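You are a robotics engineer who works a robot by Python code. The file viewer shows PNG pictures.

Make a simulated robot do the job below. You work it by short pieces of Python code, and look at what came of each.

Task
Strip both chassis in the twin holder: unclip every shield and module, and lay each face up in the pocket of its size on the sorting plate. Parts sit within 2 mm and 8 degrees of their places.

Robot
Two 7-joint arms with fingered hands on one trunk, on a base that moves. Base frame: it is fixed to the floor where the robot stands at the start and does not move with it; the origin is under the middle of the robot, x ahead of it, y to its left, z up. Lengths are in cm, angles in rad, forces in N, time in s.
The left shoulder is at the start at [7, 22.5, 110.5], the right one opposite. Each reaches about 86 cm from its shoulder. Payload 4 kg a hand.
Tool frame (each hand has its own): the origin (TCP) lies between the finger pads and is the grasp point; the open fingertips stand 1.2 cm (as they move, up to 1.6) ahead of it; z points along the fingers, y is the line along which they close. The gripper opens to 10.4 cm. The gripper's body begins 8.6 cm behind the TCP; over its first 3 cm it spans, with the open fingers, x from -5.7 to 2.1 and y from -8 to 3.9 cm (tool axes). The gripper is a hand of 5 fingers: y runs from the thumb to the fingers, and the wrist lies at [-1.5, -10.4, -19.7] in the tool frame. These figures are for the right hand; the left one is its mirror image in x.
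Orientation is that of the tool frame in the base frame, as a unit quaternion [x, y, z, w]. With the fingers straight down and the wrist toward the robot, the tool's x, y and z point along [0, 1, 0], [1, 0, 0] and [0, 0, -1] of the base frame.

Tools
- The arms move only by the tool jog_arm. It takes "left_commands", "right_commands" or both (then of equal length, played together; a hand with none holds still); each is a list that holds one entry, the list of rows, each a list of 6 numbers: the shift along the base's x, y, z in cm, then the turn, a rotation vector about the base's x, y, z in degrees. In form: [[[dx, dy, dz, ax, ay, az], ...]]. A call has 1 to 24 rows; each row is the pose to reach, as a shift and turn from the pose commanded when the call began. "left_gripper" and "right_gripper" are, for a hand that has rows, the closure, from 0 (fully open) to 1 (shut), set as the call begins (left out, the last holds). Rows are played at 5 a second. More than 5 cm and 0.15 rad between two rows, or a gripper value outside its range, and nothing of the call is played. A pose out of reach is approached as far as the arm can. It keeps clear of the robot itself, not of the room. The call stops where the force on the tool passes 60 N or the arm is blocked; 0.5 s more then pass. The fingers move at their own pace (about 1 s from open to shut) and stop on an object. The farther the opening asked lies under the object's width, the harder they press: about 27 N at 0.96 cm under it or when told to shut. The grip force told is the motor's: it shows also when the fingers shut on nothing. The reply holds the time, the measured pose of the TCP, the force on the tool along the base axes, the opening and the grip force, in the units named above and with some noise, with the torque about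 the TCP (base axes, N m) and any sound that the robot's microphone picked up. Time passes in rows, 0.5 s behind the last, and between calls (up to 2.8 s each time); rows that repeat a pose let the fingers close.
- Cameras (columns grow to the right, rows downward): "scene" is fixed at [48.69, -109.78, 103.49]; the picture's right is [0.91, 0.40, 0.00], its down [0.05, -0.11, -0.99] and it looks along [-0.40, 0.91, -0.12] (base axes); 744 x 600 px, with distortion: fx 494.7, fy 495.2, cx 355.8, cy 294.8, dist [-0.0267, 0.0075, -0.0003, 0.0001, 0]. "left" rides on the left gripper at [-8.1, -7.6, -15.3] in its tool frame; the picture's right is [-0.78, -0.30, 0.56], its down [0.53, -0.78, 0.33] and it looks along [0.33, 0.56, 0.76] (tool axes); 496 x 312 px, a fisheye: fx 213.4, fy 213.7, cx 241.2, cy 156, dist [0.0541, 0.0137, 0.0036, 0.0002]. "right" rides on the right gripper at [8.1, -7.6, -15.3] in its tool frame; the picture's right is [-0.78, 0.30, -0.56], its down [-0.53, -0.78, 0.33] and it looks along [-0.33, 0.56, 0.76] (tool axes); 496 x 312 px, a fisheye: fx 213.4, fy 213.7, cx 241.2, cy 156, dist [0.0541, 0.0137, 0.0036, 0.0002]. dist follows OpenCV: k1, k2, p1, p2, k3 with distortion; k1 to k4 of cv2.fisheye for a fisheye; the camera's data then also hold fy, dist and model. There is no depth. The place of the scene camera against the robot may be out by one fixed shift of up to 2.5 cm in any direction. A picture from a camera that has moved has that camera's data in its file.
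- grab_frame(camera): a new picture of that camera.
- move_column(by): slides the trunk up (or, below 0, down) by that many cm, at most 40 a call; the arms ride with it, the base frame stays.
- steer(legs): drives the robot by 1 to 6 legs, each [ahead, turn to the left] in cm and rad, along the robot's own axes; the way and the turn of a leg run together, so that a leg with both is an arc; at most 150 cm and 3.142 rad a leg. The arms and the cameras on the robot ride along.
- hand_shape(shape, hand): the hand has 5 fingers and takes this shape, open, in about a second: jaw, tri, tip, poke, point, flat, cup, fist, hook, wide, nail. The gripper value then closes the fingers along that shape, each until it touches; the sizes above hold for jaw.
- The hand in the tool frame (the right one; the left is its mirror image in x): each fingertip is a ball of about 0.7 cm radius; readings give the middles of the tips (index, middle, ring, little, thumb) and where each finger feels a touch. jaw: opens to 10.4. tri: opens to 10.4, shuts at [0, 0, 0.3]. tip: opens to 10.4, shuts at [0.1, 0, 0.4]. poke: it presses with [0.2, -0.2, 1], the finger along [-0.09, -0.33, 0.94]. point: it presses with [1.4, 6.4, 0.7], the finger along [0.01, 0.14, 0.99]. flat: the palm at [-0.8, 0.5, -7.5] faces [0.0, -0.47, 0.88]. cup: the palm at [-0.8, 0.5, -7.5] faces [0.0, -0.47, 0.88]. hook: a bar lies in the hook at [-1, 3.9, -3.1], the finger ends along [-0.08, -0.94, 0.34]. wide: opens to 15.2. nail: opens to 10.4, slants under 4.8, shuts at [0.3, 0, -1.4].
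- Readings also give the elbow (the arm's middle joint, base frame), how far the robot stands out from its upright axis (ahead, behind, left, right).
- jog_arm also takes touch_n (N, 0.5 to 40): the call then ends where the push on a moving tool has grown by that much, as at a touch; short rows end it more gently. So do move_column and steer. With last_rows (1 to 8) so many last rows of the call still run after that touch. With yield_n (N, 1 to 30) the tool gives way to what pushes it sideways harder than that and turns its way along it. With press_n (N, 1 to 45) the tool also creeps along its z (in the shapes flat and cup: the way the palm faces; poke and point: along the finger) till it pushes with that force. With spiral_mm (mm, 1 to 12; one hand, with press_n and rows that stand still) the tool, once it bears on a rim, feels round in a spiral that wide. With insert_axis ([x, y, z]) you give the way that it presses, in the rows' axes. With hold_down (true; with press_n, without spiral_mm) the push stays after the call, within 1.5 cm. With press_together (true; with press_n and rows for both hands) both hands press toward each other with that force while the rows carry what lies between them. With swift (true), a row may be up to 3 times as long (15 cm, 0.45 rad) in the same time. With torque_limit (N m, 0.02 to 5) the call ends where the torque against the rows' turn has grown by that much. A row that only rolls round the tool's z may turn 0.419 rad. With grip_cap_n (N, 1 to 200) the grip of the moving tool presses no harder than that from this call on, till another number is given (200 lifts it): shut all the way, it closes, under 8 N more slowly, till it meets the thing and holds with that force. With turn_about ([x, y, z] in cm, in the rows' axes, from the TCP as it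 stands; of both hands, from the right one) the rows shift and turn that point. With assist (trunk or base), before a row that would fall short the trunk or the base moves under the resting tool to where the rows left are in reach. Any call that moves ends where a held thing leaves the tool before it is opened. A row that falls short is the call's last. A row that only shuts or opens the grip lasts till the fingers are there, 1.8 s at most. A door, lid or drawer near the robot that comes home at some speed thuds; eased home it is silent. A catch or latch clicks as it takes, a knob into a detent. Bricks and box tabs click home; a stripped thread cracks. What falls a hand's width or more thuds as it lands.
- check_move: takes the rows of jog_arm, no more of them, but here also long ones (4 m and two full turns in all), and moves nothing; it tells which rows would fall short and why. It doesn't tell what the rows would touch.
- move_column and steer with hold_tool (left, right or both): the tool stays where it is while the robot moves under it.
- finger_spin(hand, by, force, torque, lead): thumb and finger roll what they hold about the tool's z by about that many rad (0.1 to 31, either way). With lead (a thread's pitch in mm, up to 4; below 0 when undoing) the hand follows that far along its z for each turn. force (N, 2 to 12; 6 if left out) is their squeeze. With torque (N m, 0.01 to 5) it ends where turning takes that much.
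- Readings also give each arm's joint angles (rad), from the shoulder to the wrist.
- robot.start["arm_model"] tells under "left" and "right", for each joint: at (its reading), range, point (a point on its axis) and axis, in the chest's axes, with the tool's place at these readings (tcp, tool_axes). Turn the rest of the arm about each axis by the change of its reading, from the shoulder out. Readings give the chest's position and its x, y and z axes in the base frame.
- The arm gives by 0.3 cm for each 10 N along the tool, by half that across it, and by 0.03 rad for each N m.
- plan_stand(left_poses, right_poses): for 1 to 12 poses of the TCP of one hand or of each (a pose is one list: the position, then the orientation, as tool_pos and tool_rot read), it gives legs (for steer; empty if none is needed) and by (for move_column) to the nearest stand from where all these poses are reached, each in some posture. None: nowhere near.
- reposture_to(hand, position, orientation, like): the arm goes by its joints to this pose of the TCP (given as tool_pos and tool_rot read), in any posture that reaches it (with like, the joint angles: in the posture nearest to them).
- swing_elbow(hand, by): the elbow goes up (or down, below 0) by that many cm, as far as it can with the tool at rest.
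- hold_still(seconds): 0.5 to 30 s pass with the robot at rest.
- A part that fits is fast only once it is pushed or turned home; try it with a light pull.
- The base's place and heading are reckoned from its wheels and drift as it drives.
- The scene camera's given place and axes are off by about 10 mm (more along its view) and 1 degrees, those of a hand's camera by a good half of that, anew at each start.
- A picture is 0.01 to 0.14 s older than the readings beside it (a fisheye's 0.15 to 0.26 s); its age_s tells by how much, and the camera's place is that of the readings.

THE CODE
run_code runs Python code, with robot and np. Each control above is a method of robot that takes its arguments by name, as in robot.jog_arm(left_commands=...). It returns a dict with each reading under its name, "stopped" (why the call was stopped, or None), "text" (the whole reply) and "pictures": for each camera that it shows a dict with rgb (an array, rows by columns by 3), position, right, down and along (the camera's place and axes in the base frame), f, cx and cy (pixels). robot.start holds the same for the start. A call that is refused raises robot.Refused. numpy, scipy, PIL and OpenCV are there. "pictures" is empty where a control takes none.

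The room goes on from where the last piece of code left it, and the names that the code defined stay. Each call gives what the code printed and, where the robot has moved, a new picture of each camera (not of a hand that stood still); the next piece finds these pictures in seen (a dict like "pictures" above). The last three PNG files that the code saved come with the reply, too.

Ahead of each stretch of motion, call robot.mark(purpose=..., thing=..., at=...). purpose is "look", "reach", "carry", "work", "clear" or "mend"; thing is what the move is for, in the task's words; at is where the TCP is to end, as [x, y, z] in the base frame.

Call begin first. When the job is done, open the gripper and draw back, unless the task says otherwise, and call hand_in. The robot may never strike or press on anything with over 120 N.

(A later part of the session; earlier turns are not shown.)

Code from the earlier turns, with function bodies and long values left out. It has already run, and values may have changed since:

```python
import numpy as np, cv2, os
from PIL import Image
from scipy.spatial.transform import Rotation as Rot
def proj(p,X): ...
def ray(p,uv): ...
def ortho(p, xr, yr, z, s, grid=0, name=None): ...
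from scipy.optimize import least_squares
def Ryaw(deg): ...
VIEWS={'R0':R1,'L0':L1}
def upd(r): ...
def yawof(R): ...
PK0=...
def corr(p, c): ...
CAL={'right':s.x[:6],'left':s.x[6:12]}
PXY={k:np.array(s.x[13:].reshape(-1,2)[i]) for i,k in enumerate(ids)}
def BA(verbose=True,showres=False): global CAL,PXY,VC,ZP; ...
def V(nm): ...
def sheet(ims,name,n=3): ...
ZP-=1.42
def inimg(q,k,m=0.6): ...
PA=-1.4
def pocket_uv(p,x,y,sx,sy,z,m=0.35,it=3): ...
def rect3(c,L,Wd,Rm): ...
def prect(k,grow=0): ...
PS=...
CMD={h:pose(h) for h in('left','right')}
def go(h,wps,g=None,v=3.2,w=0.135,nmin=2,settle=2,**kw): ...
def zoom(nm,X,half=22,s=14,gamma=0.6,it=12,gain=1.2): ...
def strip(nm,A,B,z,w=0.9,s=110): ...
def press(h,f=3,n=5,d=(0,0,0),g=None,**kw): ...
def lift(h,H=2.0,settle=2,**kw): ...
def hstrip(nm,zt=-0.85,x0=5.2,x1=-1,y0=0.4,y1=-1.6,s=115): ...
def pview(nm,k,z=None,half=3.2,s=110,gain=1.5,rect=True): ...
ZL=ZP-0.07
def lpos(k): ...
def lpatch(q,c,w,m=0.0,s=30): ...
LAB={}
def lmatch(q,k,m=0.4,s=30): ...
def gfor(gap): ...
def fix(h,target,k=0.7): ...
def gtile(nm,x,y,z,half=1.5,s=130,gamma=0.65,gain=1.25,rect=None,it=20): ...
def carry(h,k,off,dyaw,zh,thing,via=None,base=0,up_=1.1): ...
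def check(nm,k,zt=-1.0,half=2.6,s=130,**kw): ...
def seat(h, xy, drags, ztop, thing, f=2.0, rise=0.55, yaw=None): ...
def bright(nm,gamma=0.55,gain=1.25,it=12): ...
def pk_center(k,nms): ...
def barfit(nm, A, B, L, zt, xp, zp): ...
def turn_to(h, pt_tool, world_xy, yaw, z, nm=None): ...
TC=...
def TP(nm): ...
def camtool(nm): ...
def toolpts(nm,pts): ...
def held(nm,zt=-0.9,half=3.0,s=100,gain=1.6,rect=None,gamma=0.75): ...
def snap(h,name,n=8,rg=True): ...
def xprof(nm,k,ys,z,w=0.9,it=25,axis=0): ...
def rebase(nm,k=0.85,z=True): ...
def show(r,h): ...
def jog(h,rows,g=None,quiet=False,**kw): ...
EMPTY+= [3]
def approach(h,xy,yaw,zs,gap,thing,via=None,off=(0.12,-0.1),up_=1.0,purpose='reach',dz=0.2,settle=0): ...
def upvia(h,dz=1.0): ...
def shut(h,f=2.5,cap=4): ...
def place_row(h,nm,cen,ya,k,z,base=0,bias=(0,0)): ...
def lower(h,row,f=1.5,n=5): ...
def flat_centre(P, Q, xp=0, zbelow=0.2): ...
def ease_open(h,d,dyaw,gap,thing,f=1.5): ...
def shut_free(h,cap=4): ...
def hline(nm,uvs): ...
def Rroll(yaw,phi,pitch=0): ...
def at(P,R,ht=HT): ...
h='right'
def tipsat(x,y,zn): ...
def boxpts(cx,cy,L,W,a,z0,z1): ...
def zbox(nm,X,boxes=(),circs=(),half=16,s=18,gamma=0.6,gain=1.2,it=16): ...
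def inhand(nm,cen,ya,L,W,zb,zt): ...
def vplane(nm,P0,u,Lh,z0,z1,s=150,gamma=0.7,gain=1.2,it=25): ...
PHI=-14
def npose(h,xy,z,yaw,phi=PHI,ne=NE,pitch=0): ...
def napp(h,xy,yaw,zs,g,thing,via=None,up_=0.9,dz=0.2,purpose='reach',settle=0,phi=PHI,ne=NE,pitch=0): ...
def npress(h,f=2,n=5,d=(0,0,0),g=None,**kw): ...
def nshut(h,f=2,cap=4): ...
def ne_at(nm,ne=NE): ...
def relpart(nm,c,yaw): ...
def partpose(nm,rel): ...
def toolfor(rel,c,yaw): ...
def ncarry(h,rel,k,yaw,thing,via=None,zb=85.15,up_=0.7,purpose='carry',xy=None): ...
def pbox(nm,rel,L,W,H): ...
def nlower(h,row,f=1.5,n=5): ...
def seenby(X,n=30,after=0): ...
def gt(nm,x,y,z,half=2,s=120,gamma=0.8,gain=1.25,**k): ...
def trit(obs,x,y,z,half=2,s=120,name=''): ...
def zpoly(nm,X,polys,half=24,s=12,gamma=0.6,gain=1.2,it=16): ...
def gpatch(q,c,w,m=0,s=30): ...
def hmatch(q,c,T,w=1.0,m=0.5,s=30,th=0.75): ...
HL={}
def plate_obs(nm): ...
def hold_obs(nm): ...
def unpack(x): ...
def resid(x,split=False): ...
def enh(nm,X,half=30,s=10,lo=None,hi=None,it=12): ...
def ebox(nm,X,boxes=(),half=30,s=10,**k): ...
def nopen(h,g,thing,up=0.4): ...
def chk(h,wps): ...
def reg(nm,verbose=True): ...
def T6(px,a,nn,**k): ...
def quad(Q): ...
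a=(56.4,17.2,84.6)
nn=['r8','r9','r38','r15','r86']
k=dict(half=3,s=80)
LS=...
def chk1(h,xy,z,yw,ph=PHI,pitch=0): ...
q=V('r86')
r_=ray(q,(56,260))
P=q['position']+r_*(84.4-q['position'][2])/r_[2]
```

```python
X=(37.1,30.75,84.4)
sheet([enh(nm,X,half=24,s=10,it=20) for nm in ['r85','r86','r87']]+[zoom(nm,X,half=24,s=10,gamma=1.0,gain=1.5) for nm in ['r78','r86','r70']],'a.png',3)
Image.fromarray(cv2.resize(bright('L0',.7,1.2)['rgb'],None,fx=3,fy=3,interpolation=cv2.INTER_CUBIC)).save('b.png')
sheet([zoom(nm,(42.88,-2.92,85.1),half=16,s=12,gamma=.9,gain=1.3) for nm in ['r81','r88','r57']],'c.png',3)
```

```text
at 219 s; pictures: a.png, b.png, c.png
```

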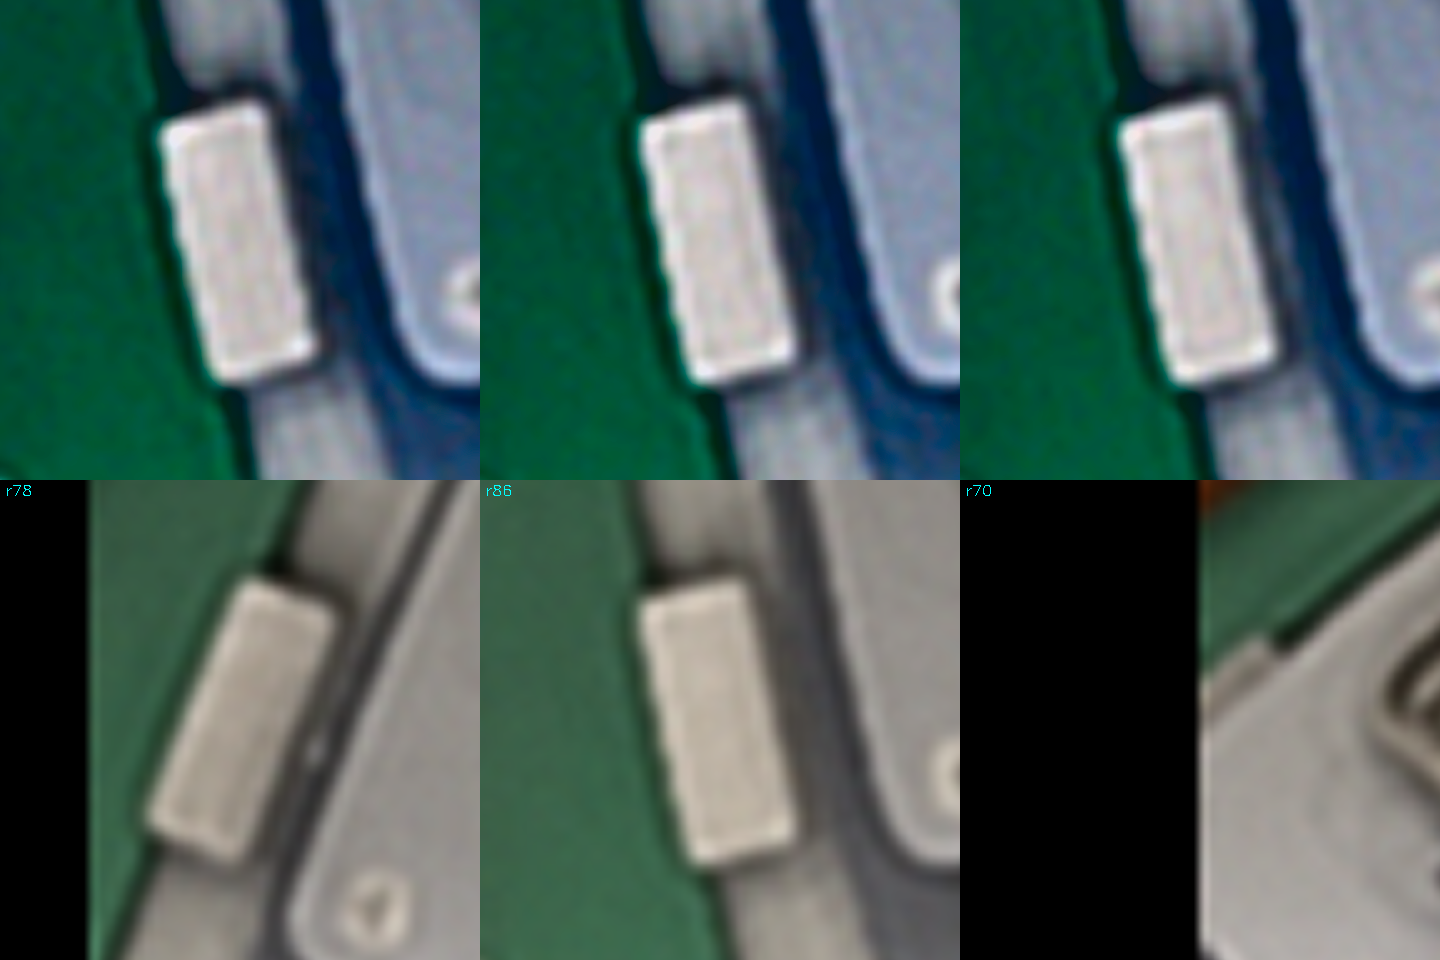

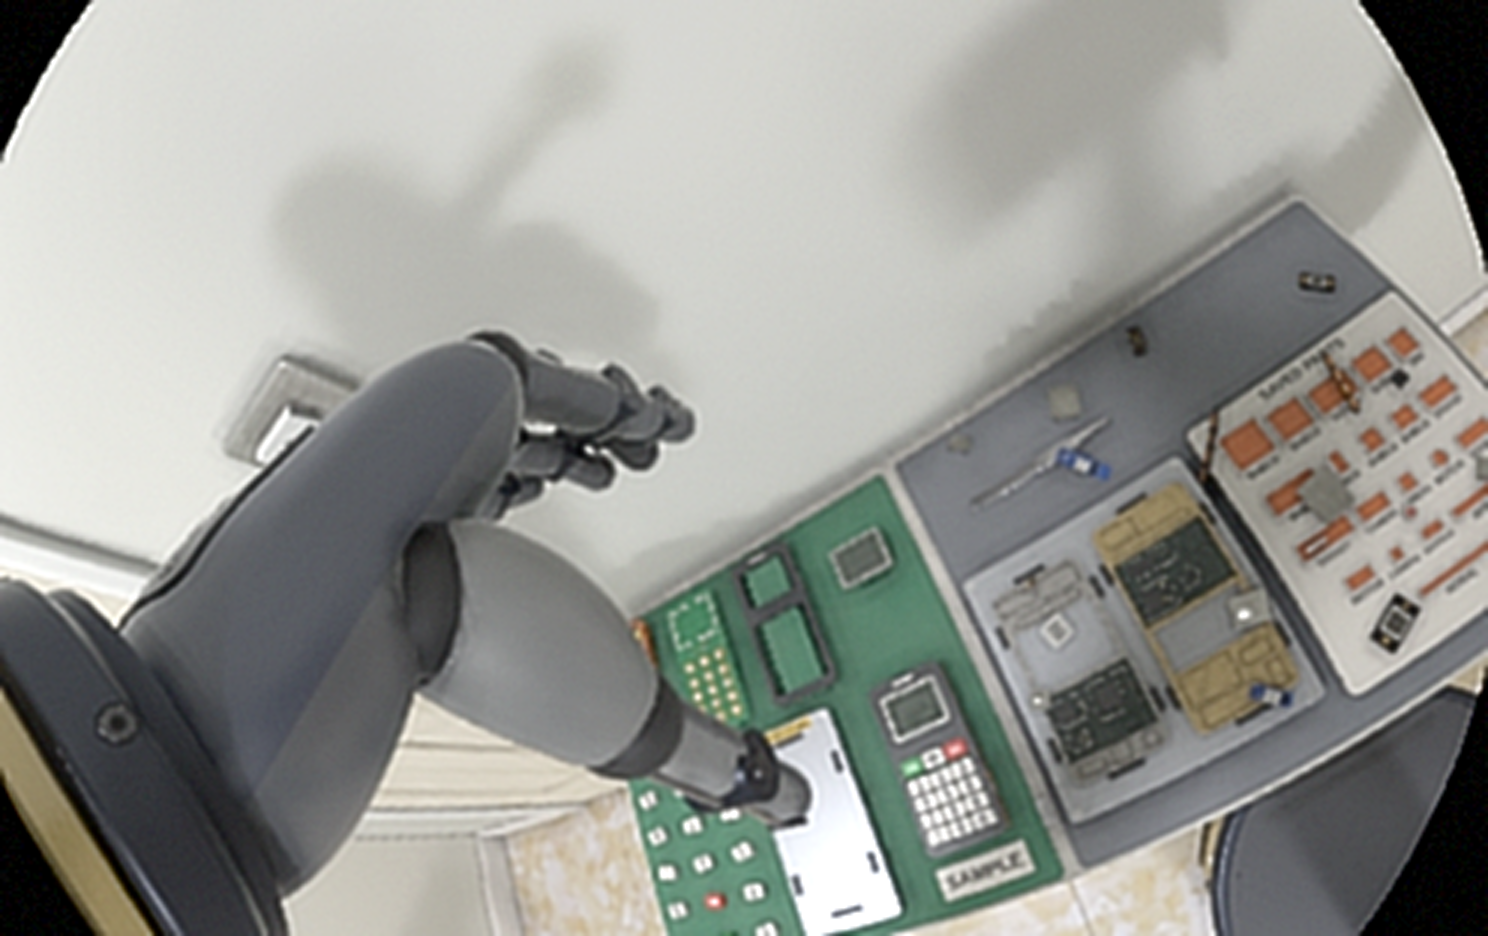

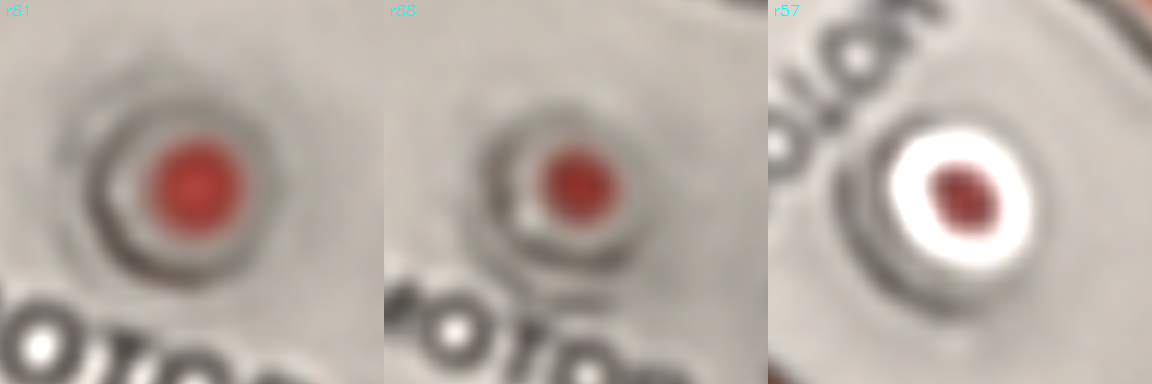

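```python
p,R=CMD['right']
pk_=np.array([41,-31,97.]); Rk=Ryaw(15)
print(chk('right',[(p+[0,-3,4],R),(pk_,Rk)])[:100])
robot.mark(purpose='clear',thing='socket module',at=[float(x) for x in pk_])
r=go('right',[(p+[0,-1.5,3],R),(pk_,Rk)],v=4.2,settle=0)
h='left'
tp,tR=npose(h,(56.4,17.3),88.0,-55,-5)
robot.mark(purpose='reach',thing='socket module',at=[float(x) for x in tp-[0,0,3.3]])
r=upd(robot.hand_shape(shape='nail',hand='left'))
r=go(h,[(tp+[-1.5,1.5,6],tR),(tp,tR,2.0)],g=gfor(1.5),v=4.2)
snap(h,'l1',rg=False)
print(r['stands out'])
Image.fromarray(cv2.resize(bright('l1',.7,1.2)['rgb'],None,fx=3,fy=3,interpolation=cv2.INTER_CUBIC)).save('b.png')
```

```text
every row is in reach
right fingertips at the last pose, as now bent (base frame): [[42.4, -30.1, 98
t 220.7  pos [ 40.69 -30.8   97.04] F [0.3, -0.5, 0.4] w 1.98 gf 0.1 tips [0.33, 1.72, -1.39] [0.24, -1.77, -1.57]
t 224.6  pos [56.55 17.47 87.2 ] F [-0.19, 0.08, 0.19] w 1.35 gf 0.1 tips [-0.32, 1.39, -1.42] [-0.22, -1.38, -1.53]
l1 true [56.61 17.34 87.04] yaw -55.1 zax [-0.074 -0.049] true-cmd [ 0.18  0.02 -0.16] NO REG
[63.6, 27.0, 52.6, 62.3]
at 225 s; pictures: scene, right, left, b.png
```

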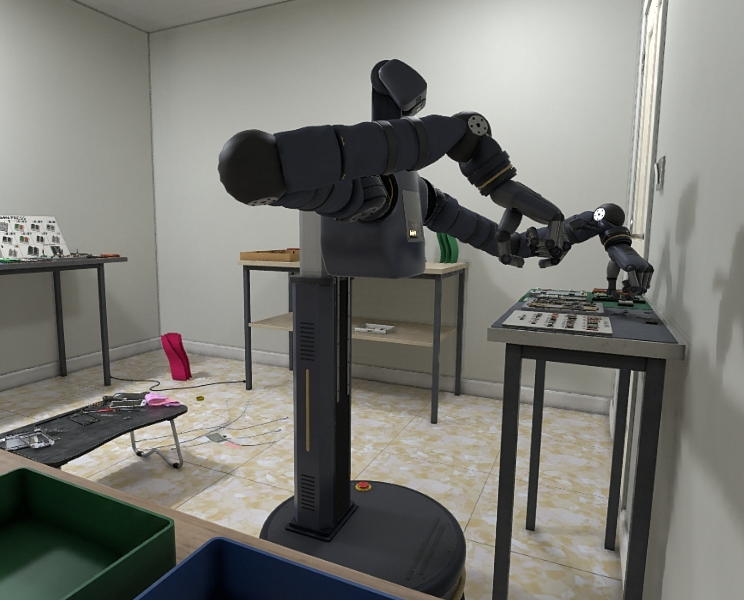

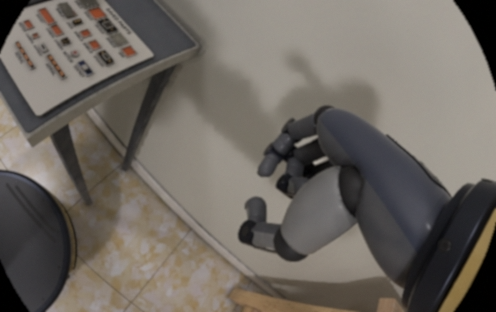

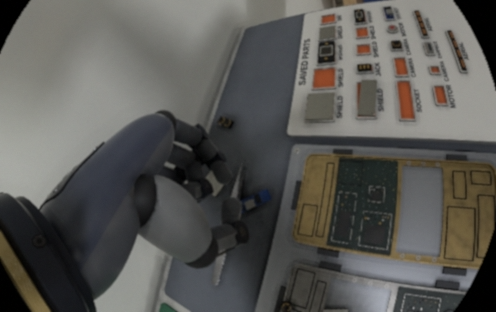

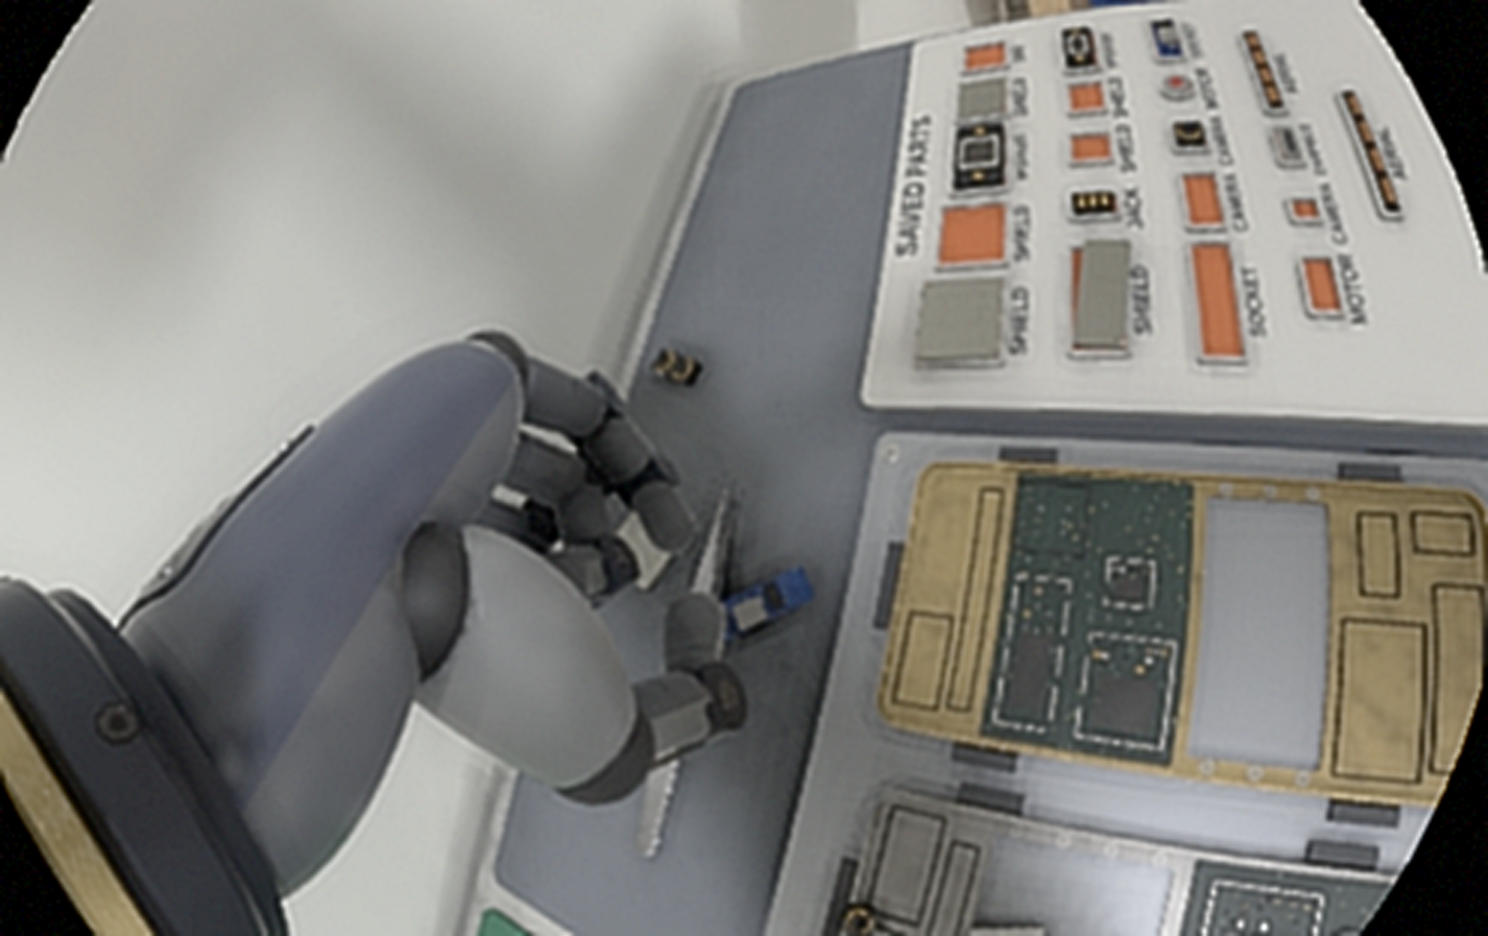

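```python
def obs_all(nm,mL=0.4):
    q=V(nm); X=[];U=[];tag=[]
    for k in LAB:
        m=lmatch(q,k)
        if m is not None: X.append(np.r_[LAB[k][0],ZL]); U.append(proj(q,np.r_[LAB[k][0]+m[0],ZL])); tag.append('L%s'%k)
    for k in EMPTY:
        if not inimg(q,k,0.3): continue
        try: uv,xy,fr=pocket_uv(q,*PXY[k],*PK0[k][2:],ZP,it=4)
        except Exception: continue
        ar=fr*PK0[k][2]*PK0[k][3]/(PS[k][0]*PS[k][1])
        if np.isfinite(ar) and 0.75<ar<1.2 and np.abs(np.array(xy)-PXY[k]).max()<.5: X.append(np.r_[PXY[k],ZP]); U.append(uv); tag.append('P%d'%k)
    I,U2=hold_obs(nm); X+= [HL[i][0] for i in I]; U+=U2; tag+=['H%d'%i for i in I]
    return np.array(X),np.array(U),tag
VC.pop('l1',None)
for it in range(3):
    X,U,tag=obs_all('l1'); p=VIEWS['l1']; c0=CAL['left'].copy()
    f=lambda c:np.r_[((proj(corr(p,c),X)-U)/.3).ravel(),c[6]/.002]
    s_=least_squares(f,c0,loss='soft_l1',x_scale=[.1,.1,.1,.003,.003,.003,.002]); CAL['left']=s_.x
    e=np.linalg.norm(proj(corr(p,s_.x),X)-U,axis=1); print(len(X),s_.x.round(4),'med',np.median(e).round(2))
print(dict(zip(tag,e.round(1))))
a=held('l1',-1.6,half=3.5,s=80,gain=1.7); b_=held('r85',-1.6,half=3.5,s=80,gain=1.7)[:,::-1]
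sheet([a,np.ascontiguousarray(b_)],'a.png',2)
print(VIEWS['l1']['tips'],VIEWS['r85']['tips'])
```

```text
13 [-0.0416  0.3096  1.1413 -0.0049  0.0025  0.0056  0.0007] med 0.29
34 [-0.0945  0.3747  1.0697 -0.0028  0.0013  0.0008  0.0016] med 0.51
34 [-0.0975  0.3749  1.0684 -0.0027  0.0015  0.0007  0.0016] med 0.5
{'L1': np.float64(1.5), 'L2': np.float64(0.5), 'L5': np.float64(0.7), 'L6': np.float64(0.6), 'L7': np.float64(0.3), 'L8': np.float64(0.4), 'L9': np.float64(0.5), 'L10': np.float64(0.8), 'L11': np.float64(1.0), 'L12': np.float64(0.5), 'L14': np.float64(0.3), 'L16': np.float64(0.8), 'L17': np.float64(0.3), 'L18': np.float64(0.2), 'L19': np.float64(0.2), 'L20': np.float64(0.4), 'LT': np.float64(1.4), 'P2': np.float64(0.5), 'P5': np.float64(0.8), 'P8': np.float64(0.3), 'P9': np.float64(0.4), 'P12': np.float64(0.2), 'P16': np.float64(0.8), 'P17': np.float64(0.6), 'P11': np.float64(0.7), 'H0': np.float64(0.4), 'H1': np.float64(0.6), 'H3': np.float64(0.1), 'H4': np.float64(0.3), 'H5': np.float64(0.9), 'H6': np.float64(0.9), 'H7': np.float64(0.4), 'H8': np.float64(0.6), 'H14': np.float64(0.1)}
[[-0.32  1.39 -1.42]
 [ 0.93 -0.39 -4.78]
 [ 2.4  -0.67 -5.63]
 [ 3.59 -0.86 -6.18]
 [-0.22 -1.38 -1.53]] [[ 0.32  1.39 -1.36]
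 [-0.87 -0.43 -4.67]
 [-2.49 -0.63 -5.51]
 [-3.59 -0.84 -6.15]
 [ 0.33 -1.58 -1.48]]
at 225 s; pictures: a.png
```

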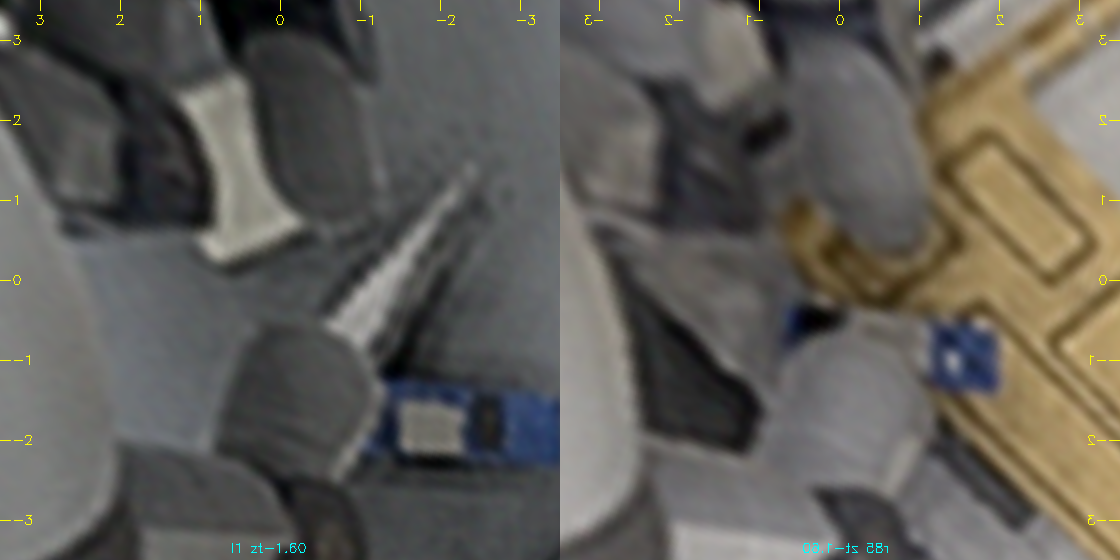

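```python
CAL['left'][:2]+=[0.1,-0.12]
def reg(nm,verbose=True):
    VC.pop(nm,None); p=VIEWS[nm]; tcp=p['tool'][0]
    for rep in range(2):
        X,U,tag=obs_all(nm)
        if len(X)<2: print('reg: too few'); return
        d=np.linalg.norm(X[:,:2]-tcp[:2],axis=1); w=1/np.sqrt(1+(np.maximum(d-d.min(),0)/5)**2)
        isH=np.array([t[0]=='H' for t in tag])
        if tcp[1]<10 and (~isH).sum()>=8: w[isH]*=0.3
        w=w[:,None]; W=w.copy()
        def e(v): c=CAL[p['hand']].copy(); c[:6]+=v; return proj(corr(p,c),X)-U
        v=np.zeros(6)
        for it in range(4):
            v=least_squares(lambda v:np.r_[(e(v)*W/.22).ravel(),v[:3]/.12,v[3:]/.002],v).x; W=w/np.sqrt(1+(np.linalg.norm(e(v),axis=1,keepdims=True)/.5)**2)
        VC[nm]=v
        if np.linalg.norm(v[:3])<0.2: break
    print('reg',nm,'plate',(~isH).sum(),'holder',isH.sum(),'med px',np.median(np.linalg.norm(e(v),axis=1)).round(2))
reg('l1'); print(TP('l1')[0]-CMD['left'][0], ne_at('l1'))
sheet([zpoly('l1',(56.4,17.3,84.7),[LS],half=30,s=8),zbox('l1',(50.75,24.65,85.9),half=10,s=24,gamma=.55,gain=1.4,it=25),gtile('l1',46.7,6.6,85.05,half=2.5,s=96,gamma=.8,gain=1.2,rect=[prect(6)])],'a.png',3)
sheet([gtile(nm,46.7,6.6,85.05,half=2.5,s=96,gamma=.8,gain=1.2,rect=[prect(6)]) for nm in ['r42','r56','r63','r69','r73','r84']],'b.png',3)
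```

```text
reg l1 plate 25 holder 9 med px 0.49
[ 0.16269702 -0.109741   -0.18505598] [56.56 17.19 87.81]
at 225 s; pictures: a.png, b.png
```

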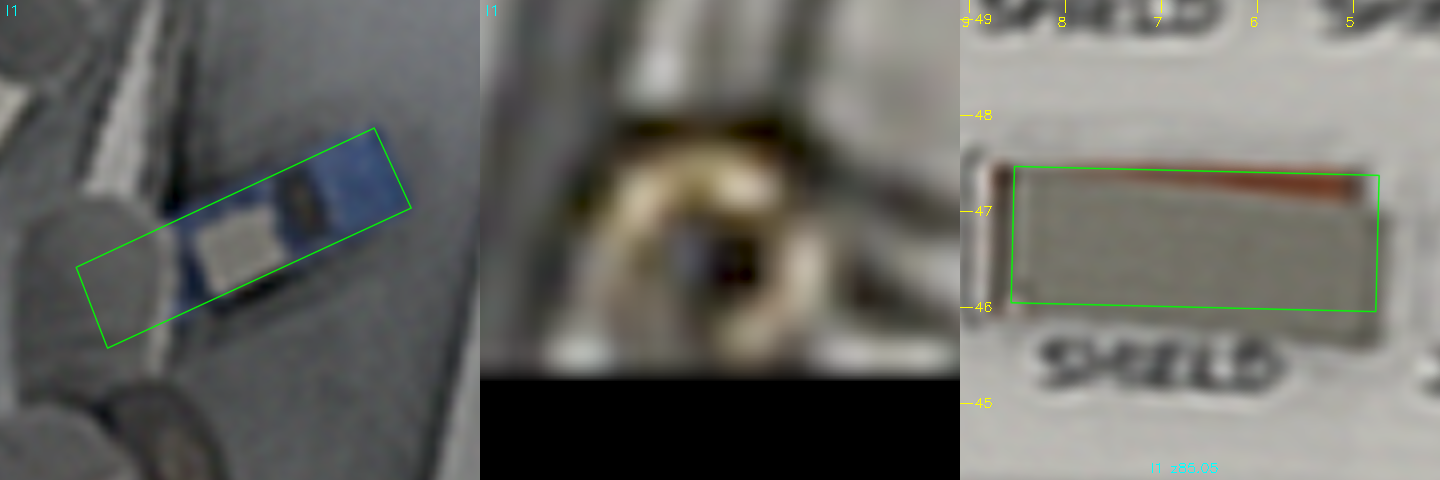

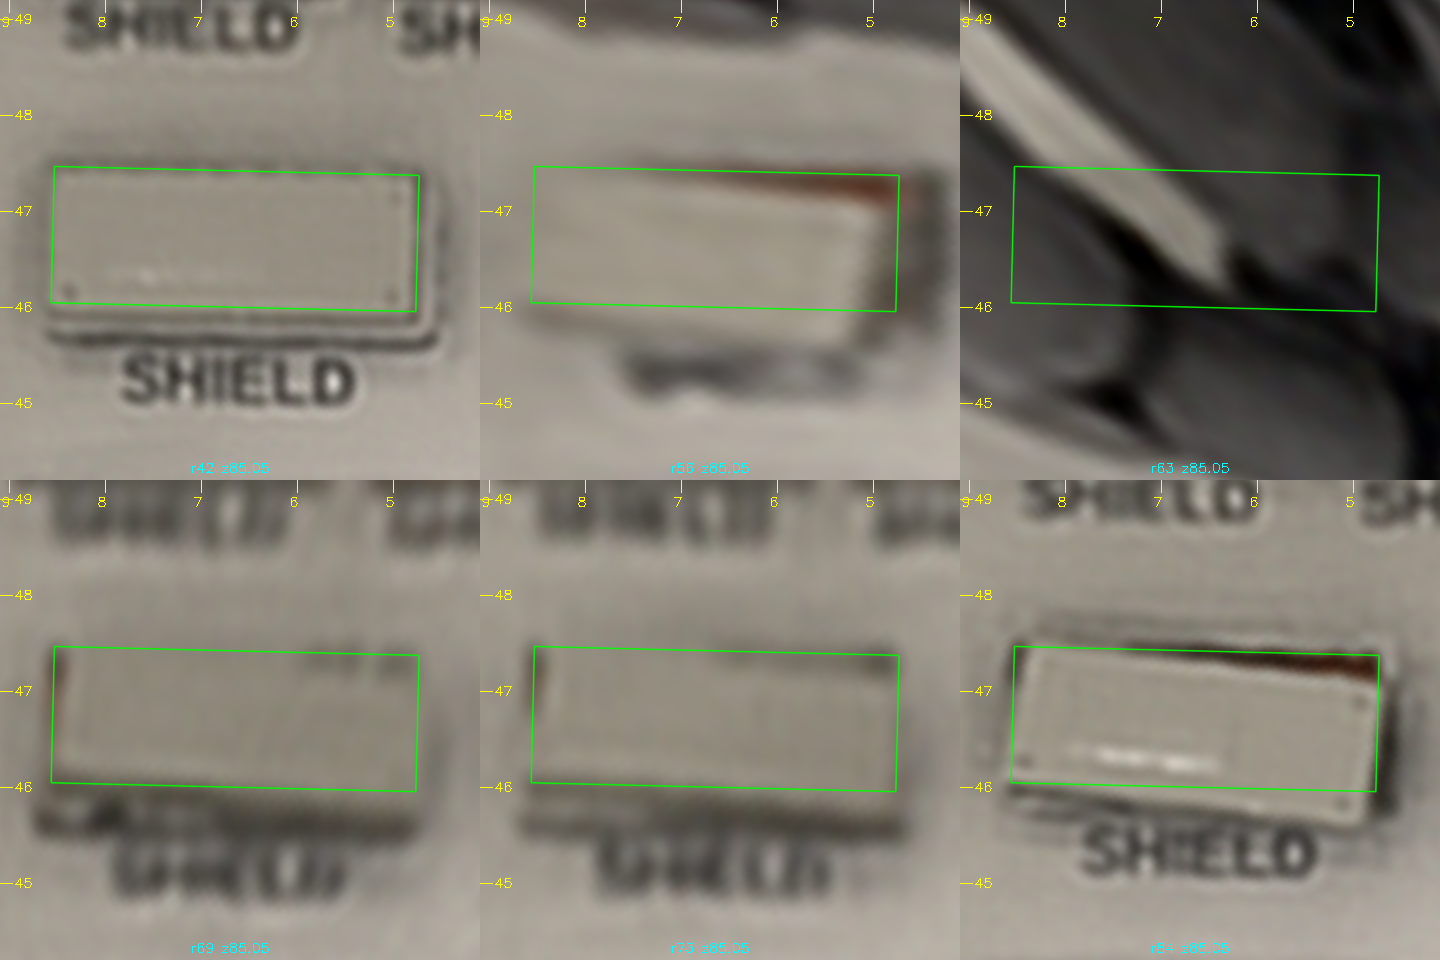

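```python
rebase('l1')
tp,tR=npose(h,(56.43,17.3),84.72,-57,-5.5,pitch=-4)
robot.mark(purpose='reach',thing='socket module',at=[float(x) for x in tp])
r=go(h,[(tp+[0,0,1.0],tR,1.2),(tp,tR,0.45)],settle=2,touch_n=4)
snap(h,'l2'); print(ne_at('l2'))
sheet([zpoly('l2',(56.4,17.3,84.7),[],half=36,s=8),zpoly('l2',(56.4,17.3,84.7),[LS],half=36,s=8)],'a.png',2)
```

```text
t 226.6  pos [56.57 17.52 83.98] F [-0.08, 0.4, -0.37] w 1.35 gf 0.1 tips [-0.32, 1.39, -1.42] [-0.22, -1.38, -1.53]
reg l2 plate 22 holder 7 med px 0.54
l2 true [56.57 17.23 84.  ] yaw -56.8 zax [-0.042 -0.11 ] true-cmd [ 0.09 -0.03  0.08] reg
[56.52 17.27 84.8 ]
at 227 s; pictures: scene, left, a.png
```

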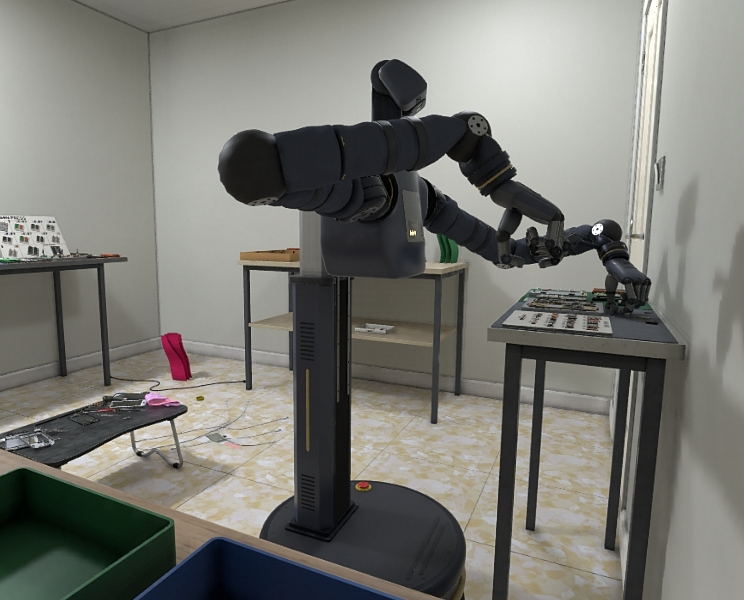

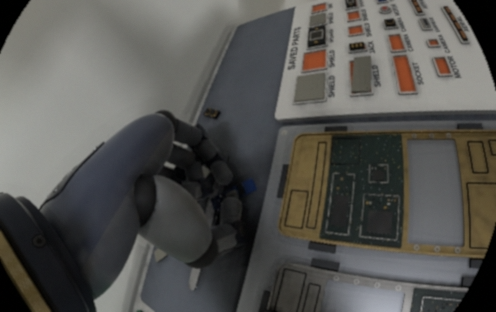

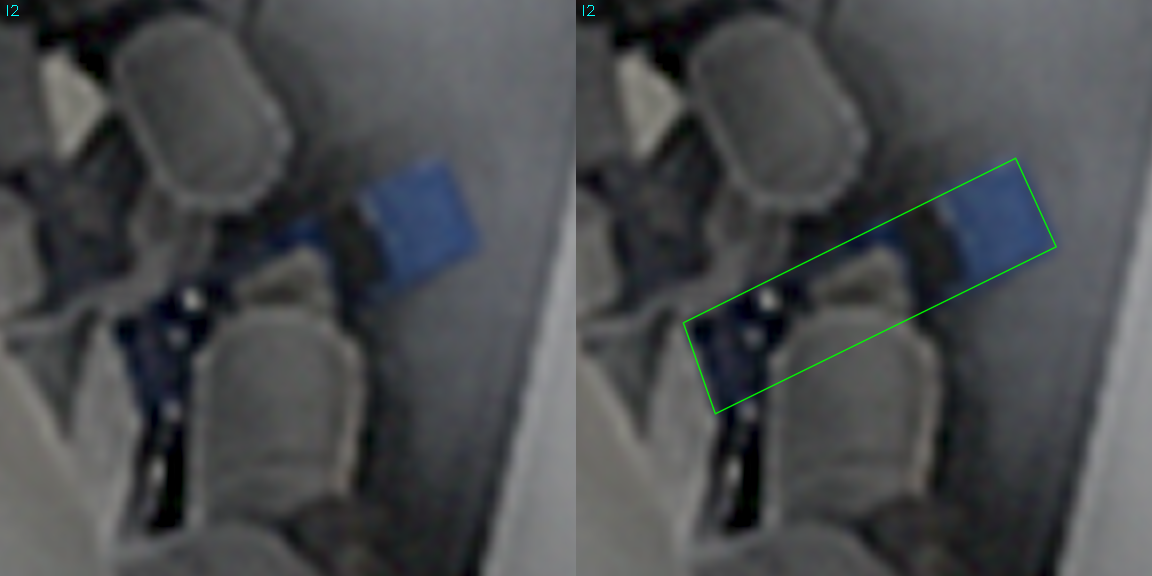

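```python
jog(h,[[-0.08,0.03,-0.12,0,0,0]],quiet=True)
ok=shut_free(h); print(ok)
snap(h,'l3'); print(ne_at('l3'))
sheet([zpoly('l3',(56.4,17.3,84.7),[],half=36,s=8,gamma=.5),zpoly('l3',(56.4,17.3,84.7),[LS],half=36,s=8,gamma=.5)],'a.png',2)
```

```text
t 228.6  pos [56.53 17.52 84.11] F [0.22, 0.08, 0.3] w 0.17 gf 4.0 tips [-0.36, 0.66, -1.24] [-0.28, -1.1, -1.43]
   touch [(0, [-0.01, 0.11, -0.69]), (4, [0.16, -0.65, -0.71])] world [[56.61, 17.5, 84.8], [56.34, 18.23, 84.76]]
True
reg l3 plate 22 holder 7 med px 0.43
l3 true [56.47 17.28 83.95] yaw -56.9 zax [-0.04  -0.109] true-cmd [ 0.07 -0.02  0.15] reg
[56.42 17.31 84.75]
at 229 s; pictures: scene, left, a.png
```

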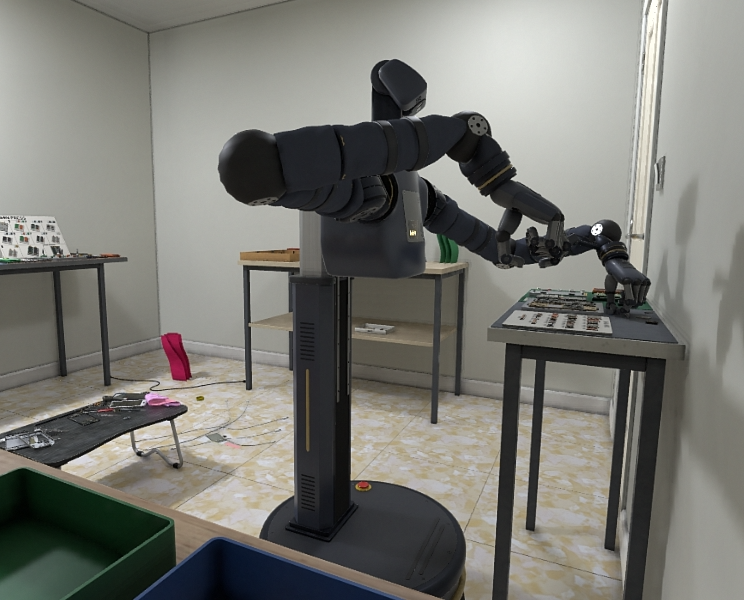

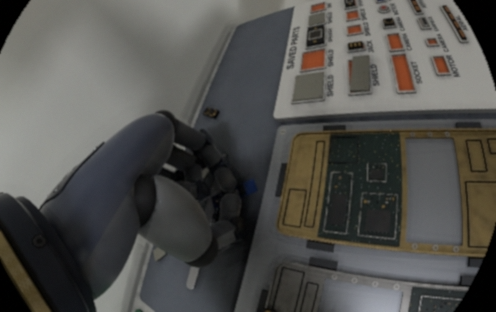

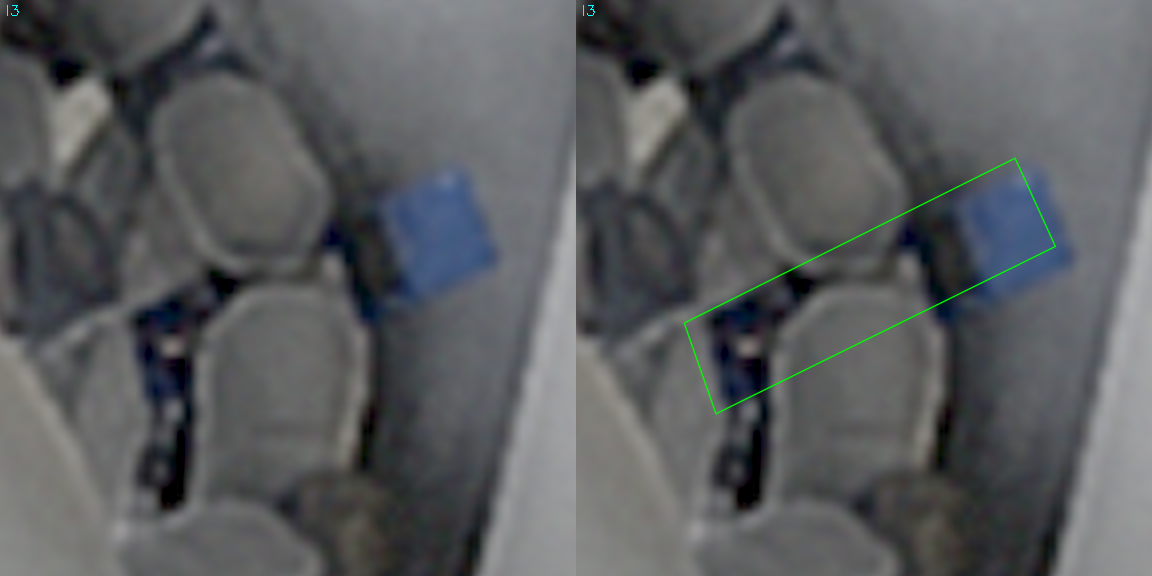

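```python
pp,R=TP('l3'); c=R.T@(np.array([56.21,17.25,84.48])-pp); print(c)
Rl=Rroll(0,-PHI)
rel=(c, Rl.T@Rot.from_euler('z',-1,degrees=True).as_matrix())
rebase('l3',k=0.5,z=False)
p,R=CMD[h]
r=ncarry(h,rel,11,PA,'socket module',via=[(p+[0,0,0.8],R,0.5),(p+[-0.5,-0.5,2.6],R,1.2),(p+[-6,-5,3.0],Rroll(-30,9))],zb=85.3,up_=0.9)
snap(h,'l4')
b=pbox('l4',rel,0.95,3.85,0.22); print(np.round(b,2))
pk=(*PXY[11],*PS[11],PA,84.79,84.92)
sheet([zbox('l4',(*PXY[11],85.1),half=36,s=9),zbox('l4',(*PXY[11],85.1),[b,pk],half=36,s=9)],'b.png',2)
```

```text
[-0.2829658  -0.08108619 -0.51071625]
t 231.8  pos [43.19  7.02 84.85] F [0.0, 0.0, -0.61] w 0.14 gf 4.2 tips [-0.33, 0.58, -1.34] [-0.34, -1.25, -1.49]
   touch [(0, [0.14, 0.1, -0.84]), (4, [0.14, -0.57, -0.75])] world [[43.29, 7.36, 85.63], [42.62, 7.34, 85.54]]
reg l4 plate 21 holder 1 med px 0.39
l4 true [43.13  6.78 84.87] yaw -0.9 zax [-0.008 -0.243] true-cmd [-0.09 -0.17  0.13] reg
[43.05  6.63  0.95  3.85 -1.86 85.43 85.65]
at 232 s; pictures: scene, left, b.png
```

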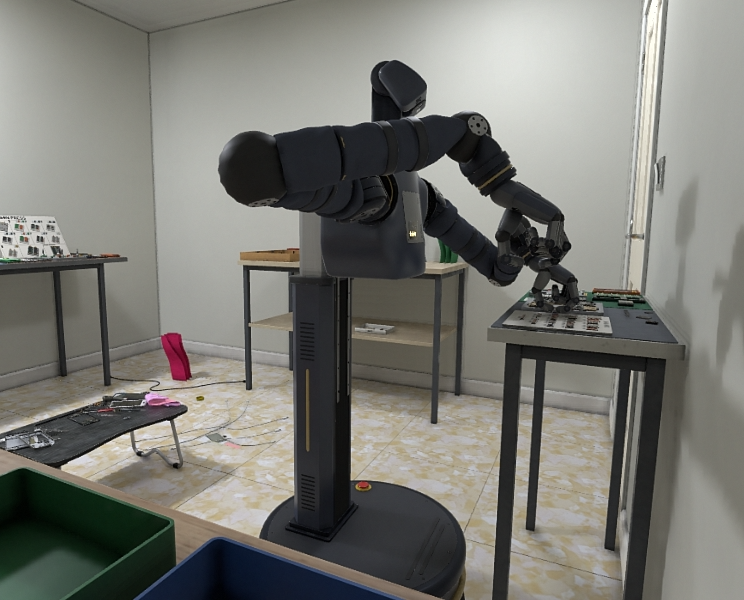

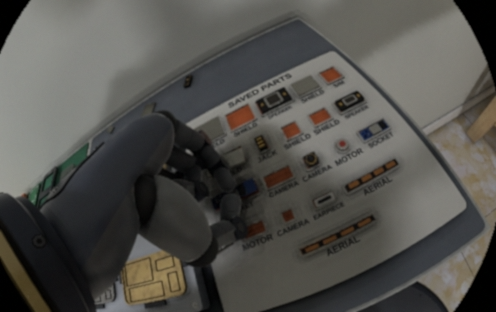

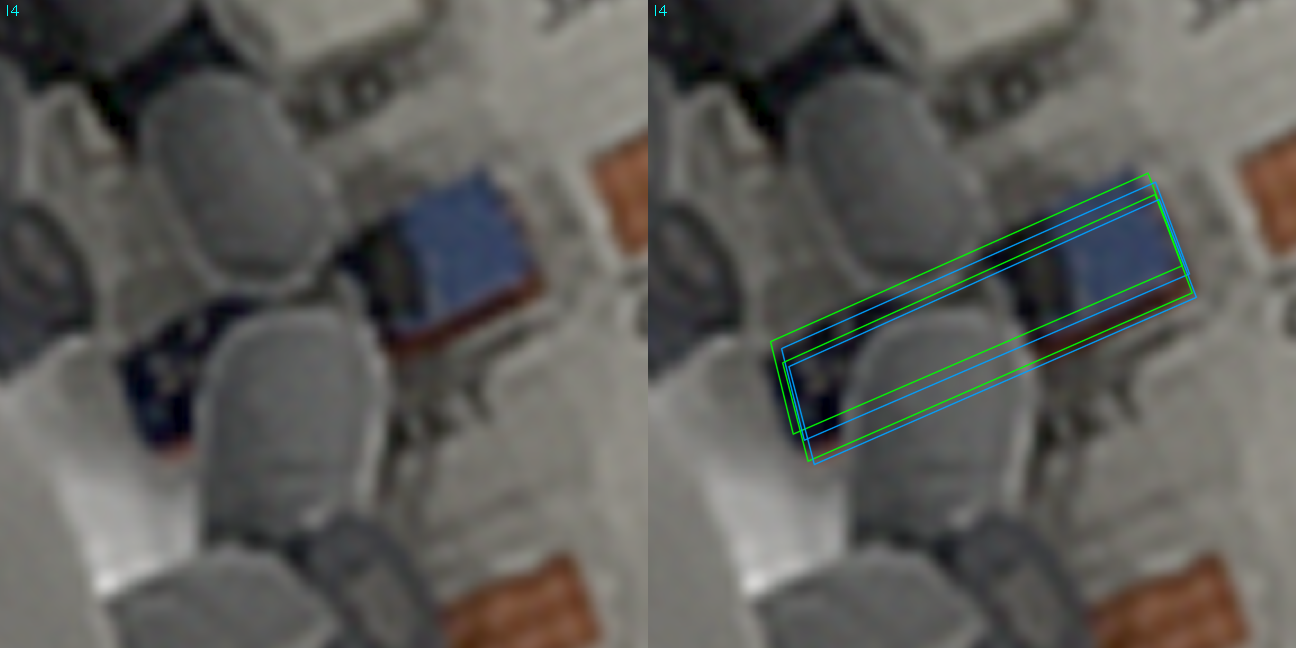

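```python
def fitbox(nm,X,half,s,pts,L,W,H,zb,yaw0,tilt=False):
    # pts: (px,py,i,j,top) i,j = +-1 along the box's x,y
    q=V(nm); uv0=proj(q,np.array(X,float)); U=np.array([[p[0],p[1]] for p in pts])/s-half+uv0
    loc=np.array([[p[2]*L/2,p[3]*W/2,p[4]*H] for p in pts])
    def f(v):
        R=Rot.from_euler('zx',[0,0],degrees=True); R=Rot.from_euler('z',v[2],degrees=True)*Rot.from_euler('x',v[3],degrees=True)
        return np.r_[(proj(q,R.apply(loc)+[v[0],v[1],zb])-U).ravel(),v[3]*(0.1 if tilt else 100)]
    r=least_squares(f,[X[0],X[1],yaw0,0]); print('fit',r.x.round(2),'res',np.abs(r.fun).max().round(2)); return r.x
v=fitbox('l4',(*PXY[11],85.1),36,9,[(485,167,1,-1,1),(537,274,-1,-1,0),(118,358,1,1,1),(156,450,-1,1,0)],0.95,3.85,0.22,85.43,0,tilt=True)
v=fitbox('l4',(*PXY[11],85.1),36,9,[(485,167,1,-1,1),(537,274,-1,-1,0),(118,358,1,1,1),(156,450,-1,1,0)],0.95,3.85,0.22,85.43,0)
rel=relpart('l4',(v[0],v[1],85.43),v[2])
def torow(nm,rel,xy,zb,yaw):
    pp,R=TP(nm); tp,tR=toolfor(rel,np.r_[xy,zb],yaw); row=np.r_[tp-pp,np.degrees(Rot.from_matrix(tR@R.T).as_rotvec())]; print('row',row.round(2)); return row
row=torow('l4',rel,PXY[11],85.03,PA)
r=jog(h,[row*[1,1,.5,1,1,1],row,row,row])
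snap(h,'l5')
b=pbox('l5',rel,0.95,3.85,0.22); print(np.round(b,2))
sheet([zbox('l5',(*PXY[11],85.1),half=36,s=9),zbox('l5',(*PXY[11],85.1),[b],half=36,s=9)],'b.png',2)
```

```text
fit [43.03  6.69  0.49 -0.78] res 0.49
fit [43.03  6.69  0.83 -0.  ] res 0.53
row [ 0.11  0.11 -0.4  -0.   -0.   -2.23]
t 232.7  pos [43.29  7.31 84.51] F [0.44, -0.17, -0.27] w 0.14 gf 3.7 tips [-0.33, 0.58, -1.34] [-0.34, -1.25, -1.49]
   touch [(0, [0.05, 0.03, -0.76]), (4, [0.07, -0.57, -0.74])] world [[43.33, 7.54, 85.23], [42.74, 7.59, 85.21]]
reg l5 plate 21 holder 2 med px 0.42
l5 true [43.36  6.92 84.46] yaw -2.9 zax [-0.016 -0.243] true-cmd [ 0.02 -0.14  0.12] reg
[43.25  6.83  0.95  3.85 -1.22 85.02 85.24]
at 233 s; pictures: scene, left, b.png
```

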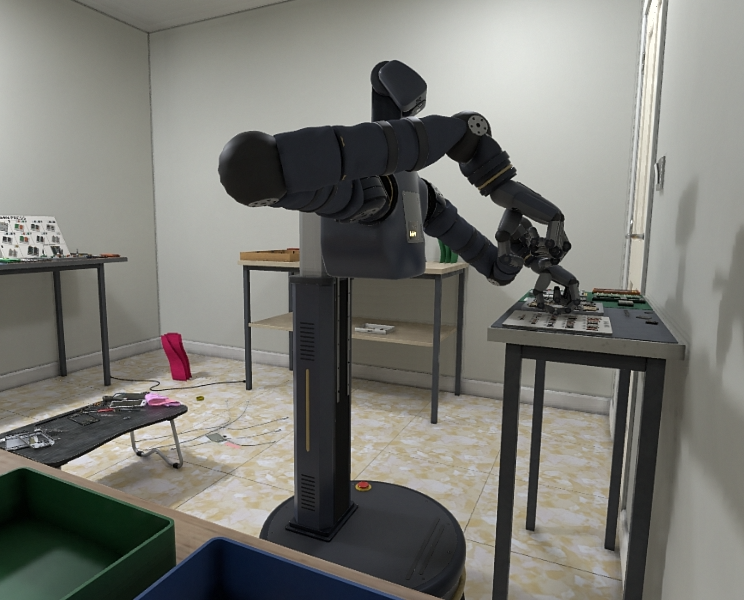

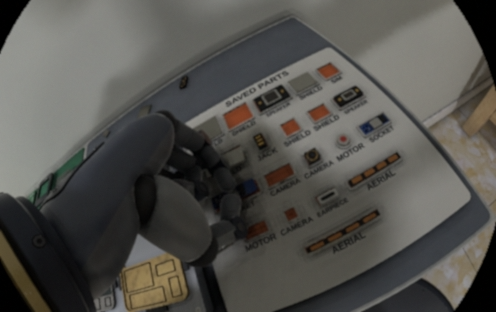

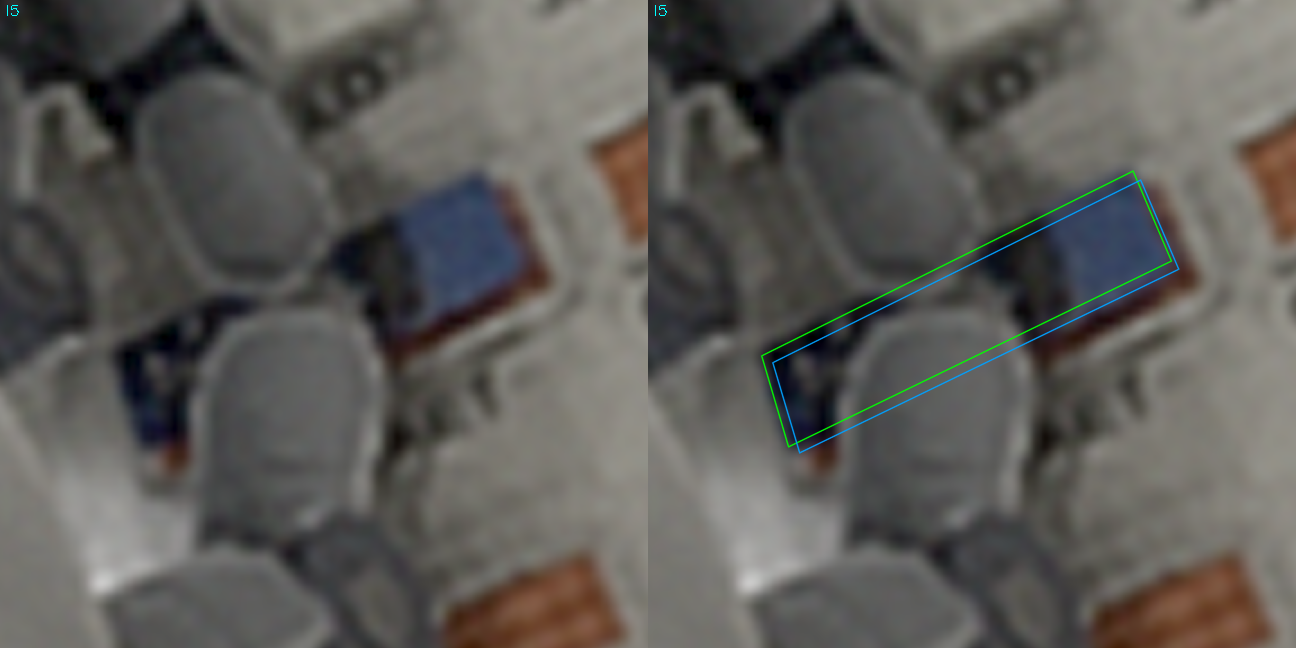

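```python
r=jog(h,[[-0.1,-0.03,0,0,0,-0.15],[-0.1,-0.03,-0.05,0,0,-0.15],[-0.1,-0.03,-0.15,0,0,-0.15]],quiet=True)
r=npress(h,1.8,4)
snap(h,'l6'); print(np.round(pbox('l6',rel,0.95,3.85,0.22),2))
b=(*PXY[11],0.95,3.85,PA,84.79,85.01)
sheet([zbox('l6',(*PXY[11],85.1),half=36,s=9),zbox('l6',(*PXY[11],85.1),[b],half=36,s=9)],'b.png',2)
```

```text
t 234.7  pos [43.24  7.16 84.2 ] F [-0.2, -0.06, 1.18] w 0.17 gf 4.0 tips [-0.44, 0.61, -1.44] [-0.27, -1.15, -1.52]
   touch [(0, [0.1, 0.11, -0.79]), (4, [0.05, -0.54, -0.63])] world [[43.37, 7.44, 84.94], [42.71, 7.39, 84.8]]
reg l6 plate 21 holder 2 med px 0.47
l6 true [43.24  6.9  84.29] yaw -2.9 zax [-0.016 -0.244] true-cmd [ 0.01 -0.13  0.14] reg
[43.13  6.81  0.95  3.85 -1.21 84.85 85.07]
at 235 s; pictures: scene, b.png
```

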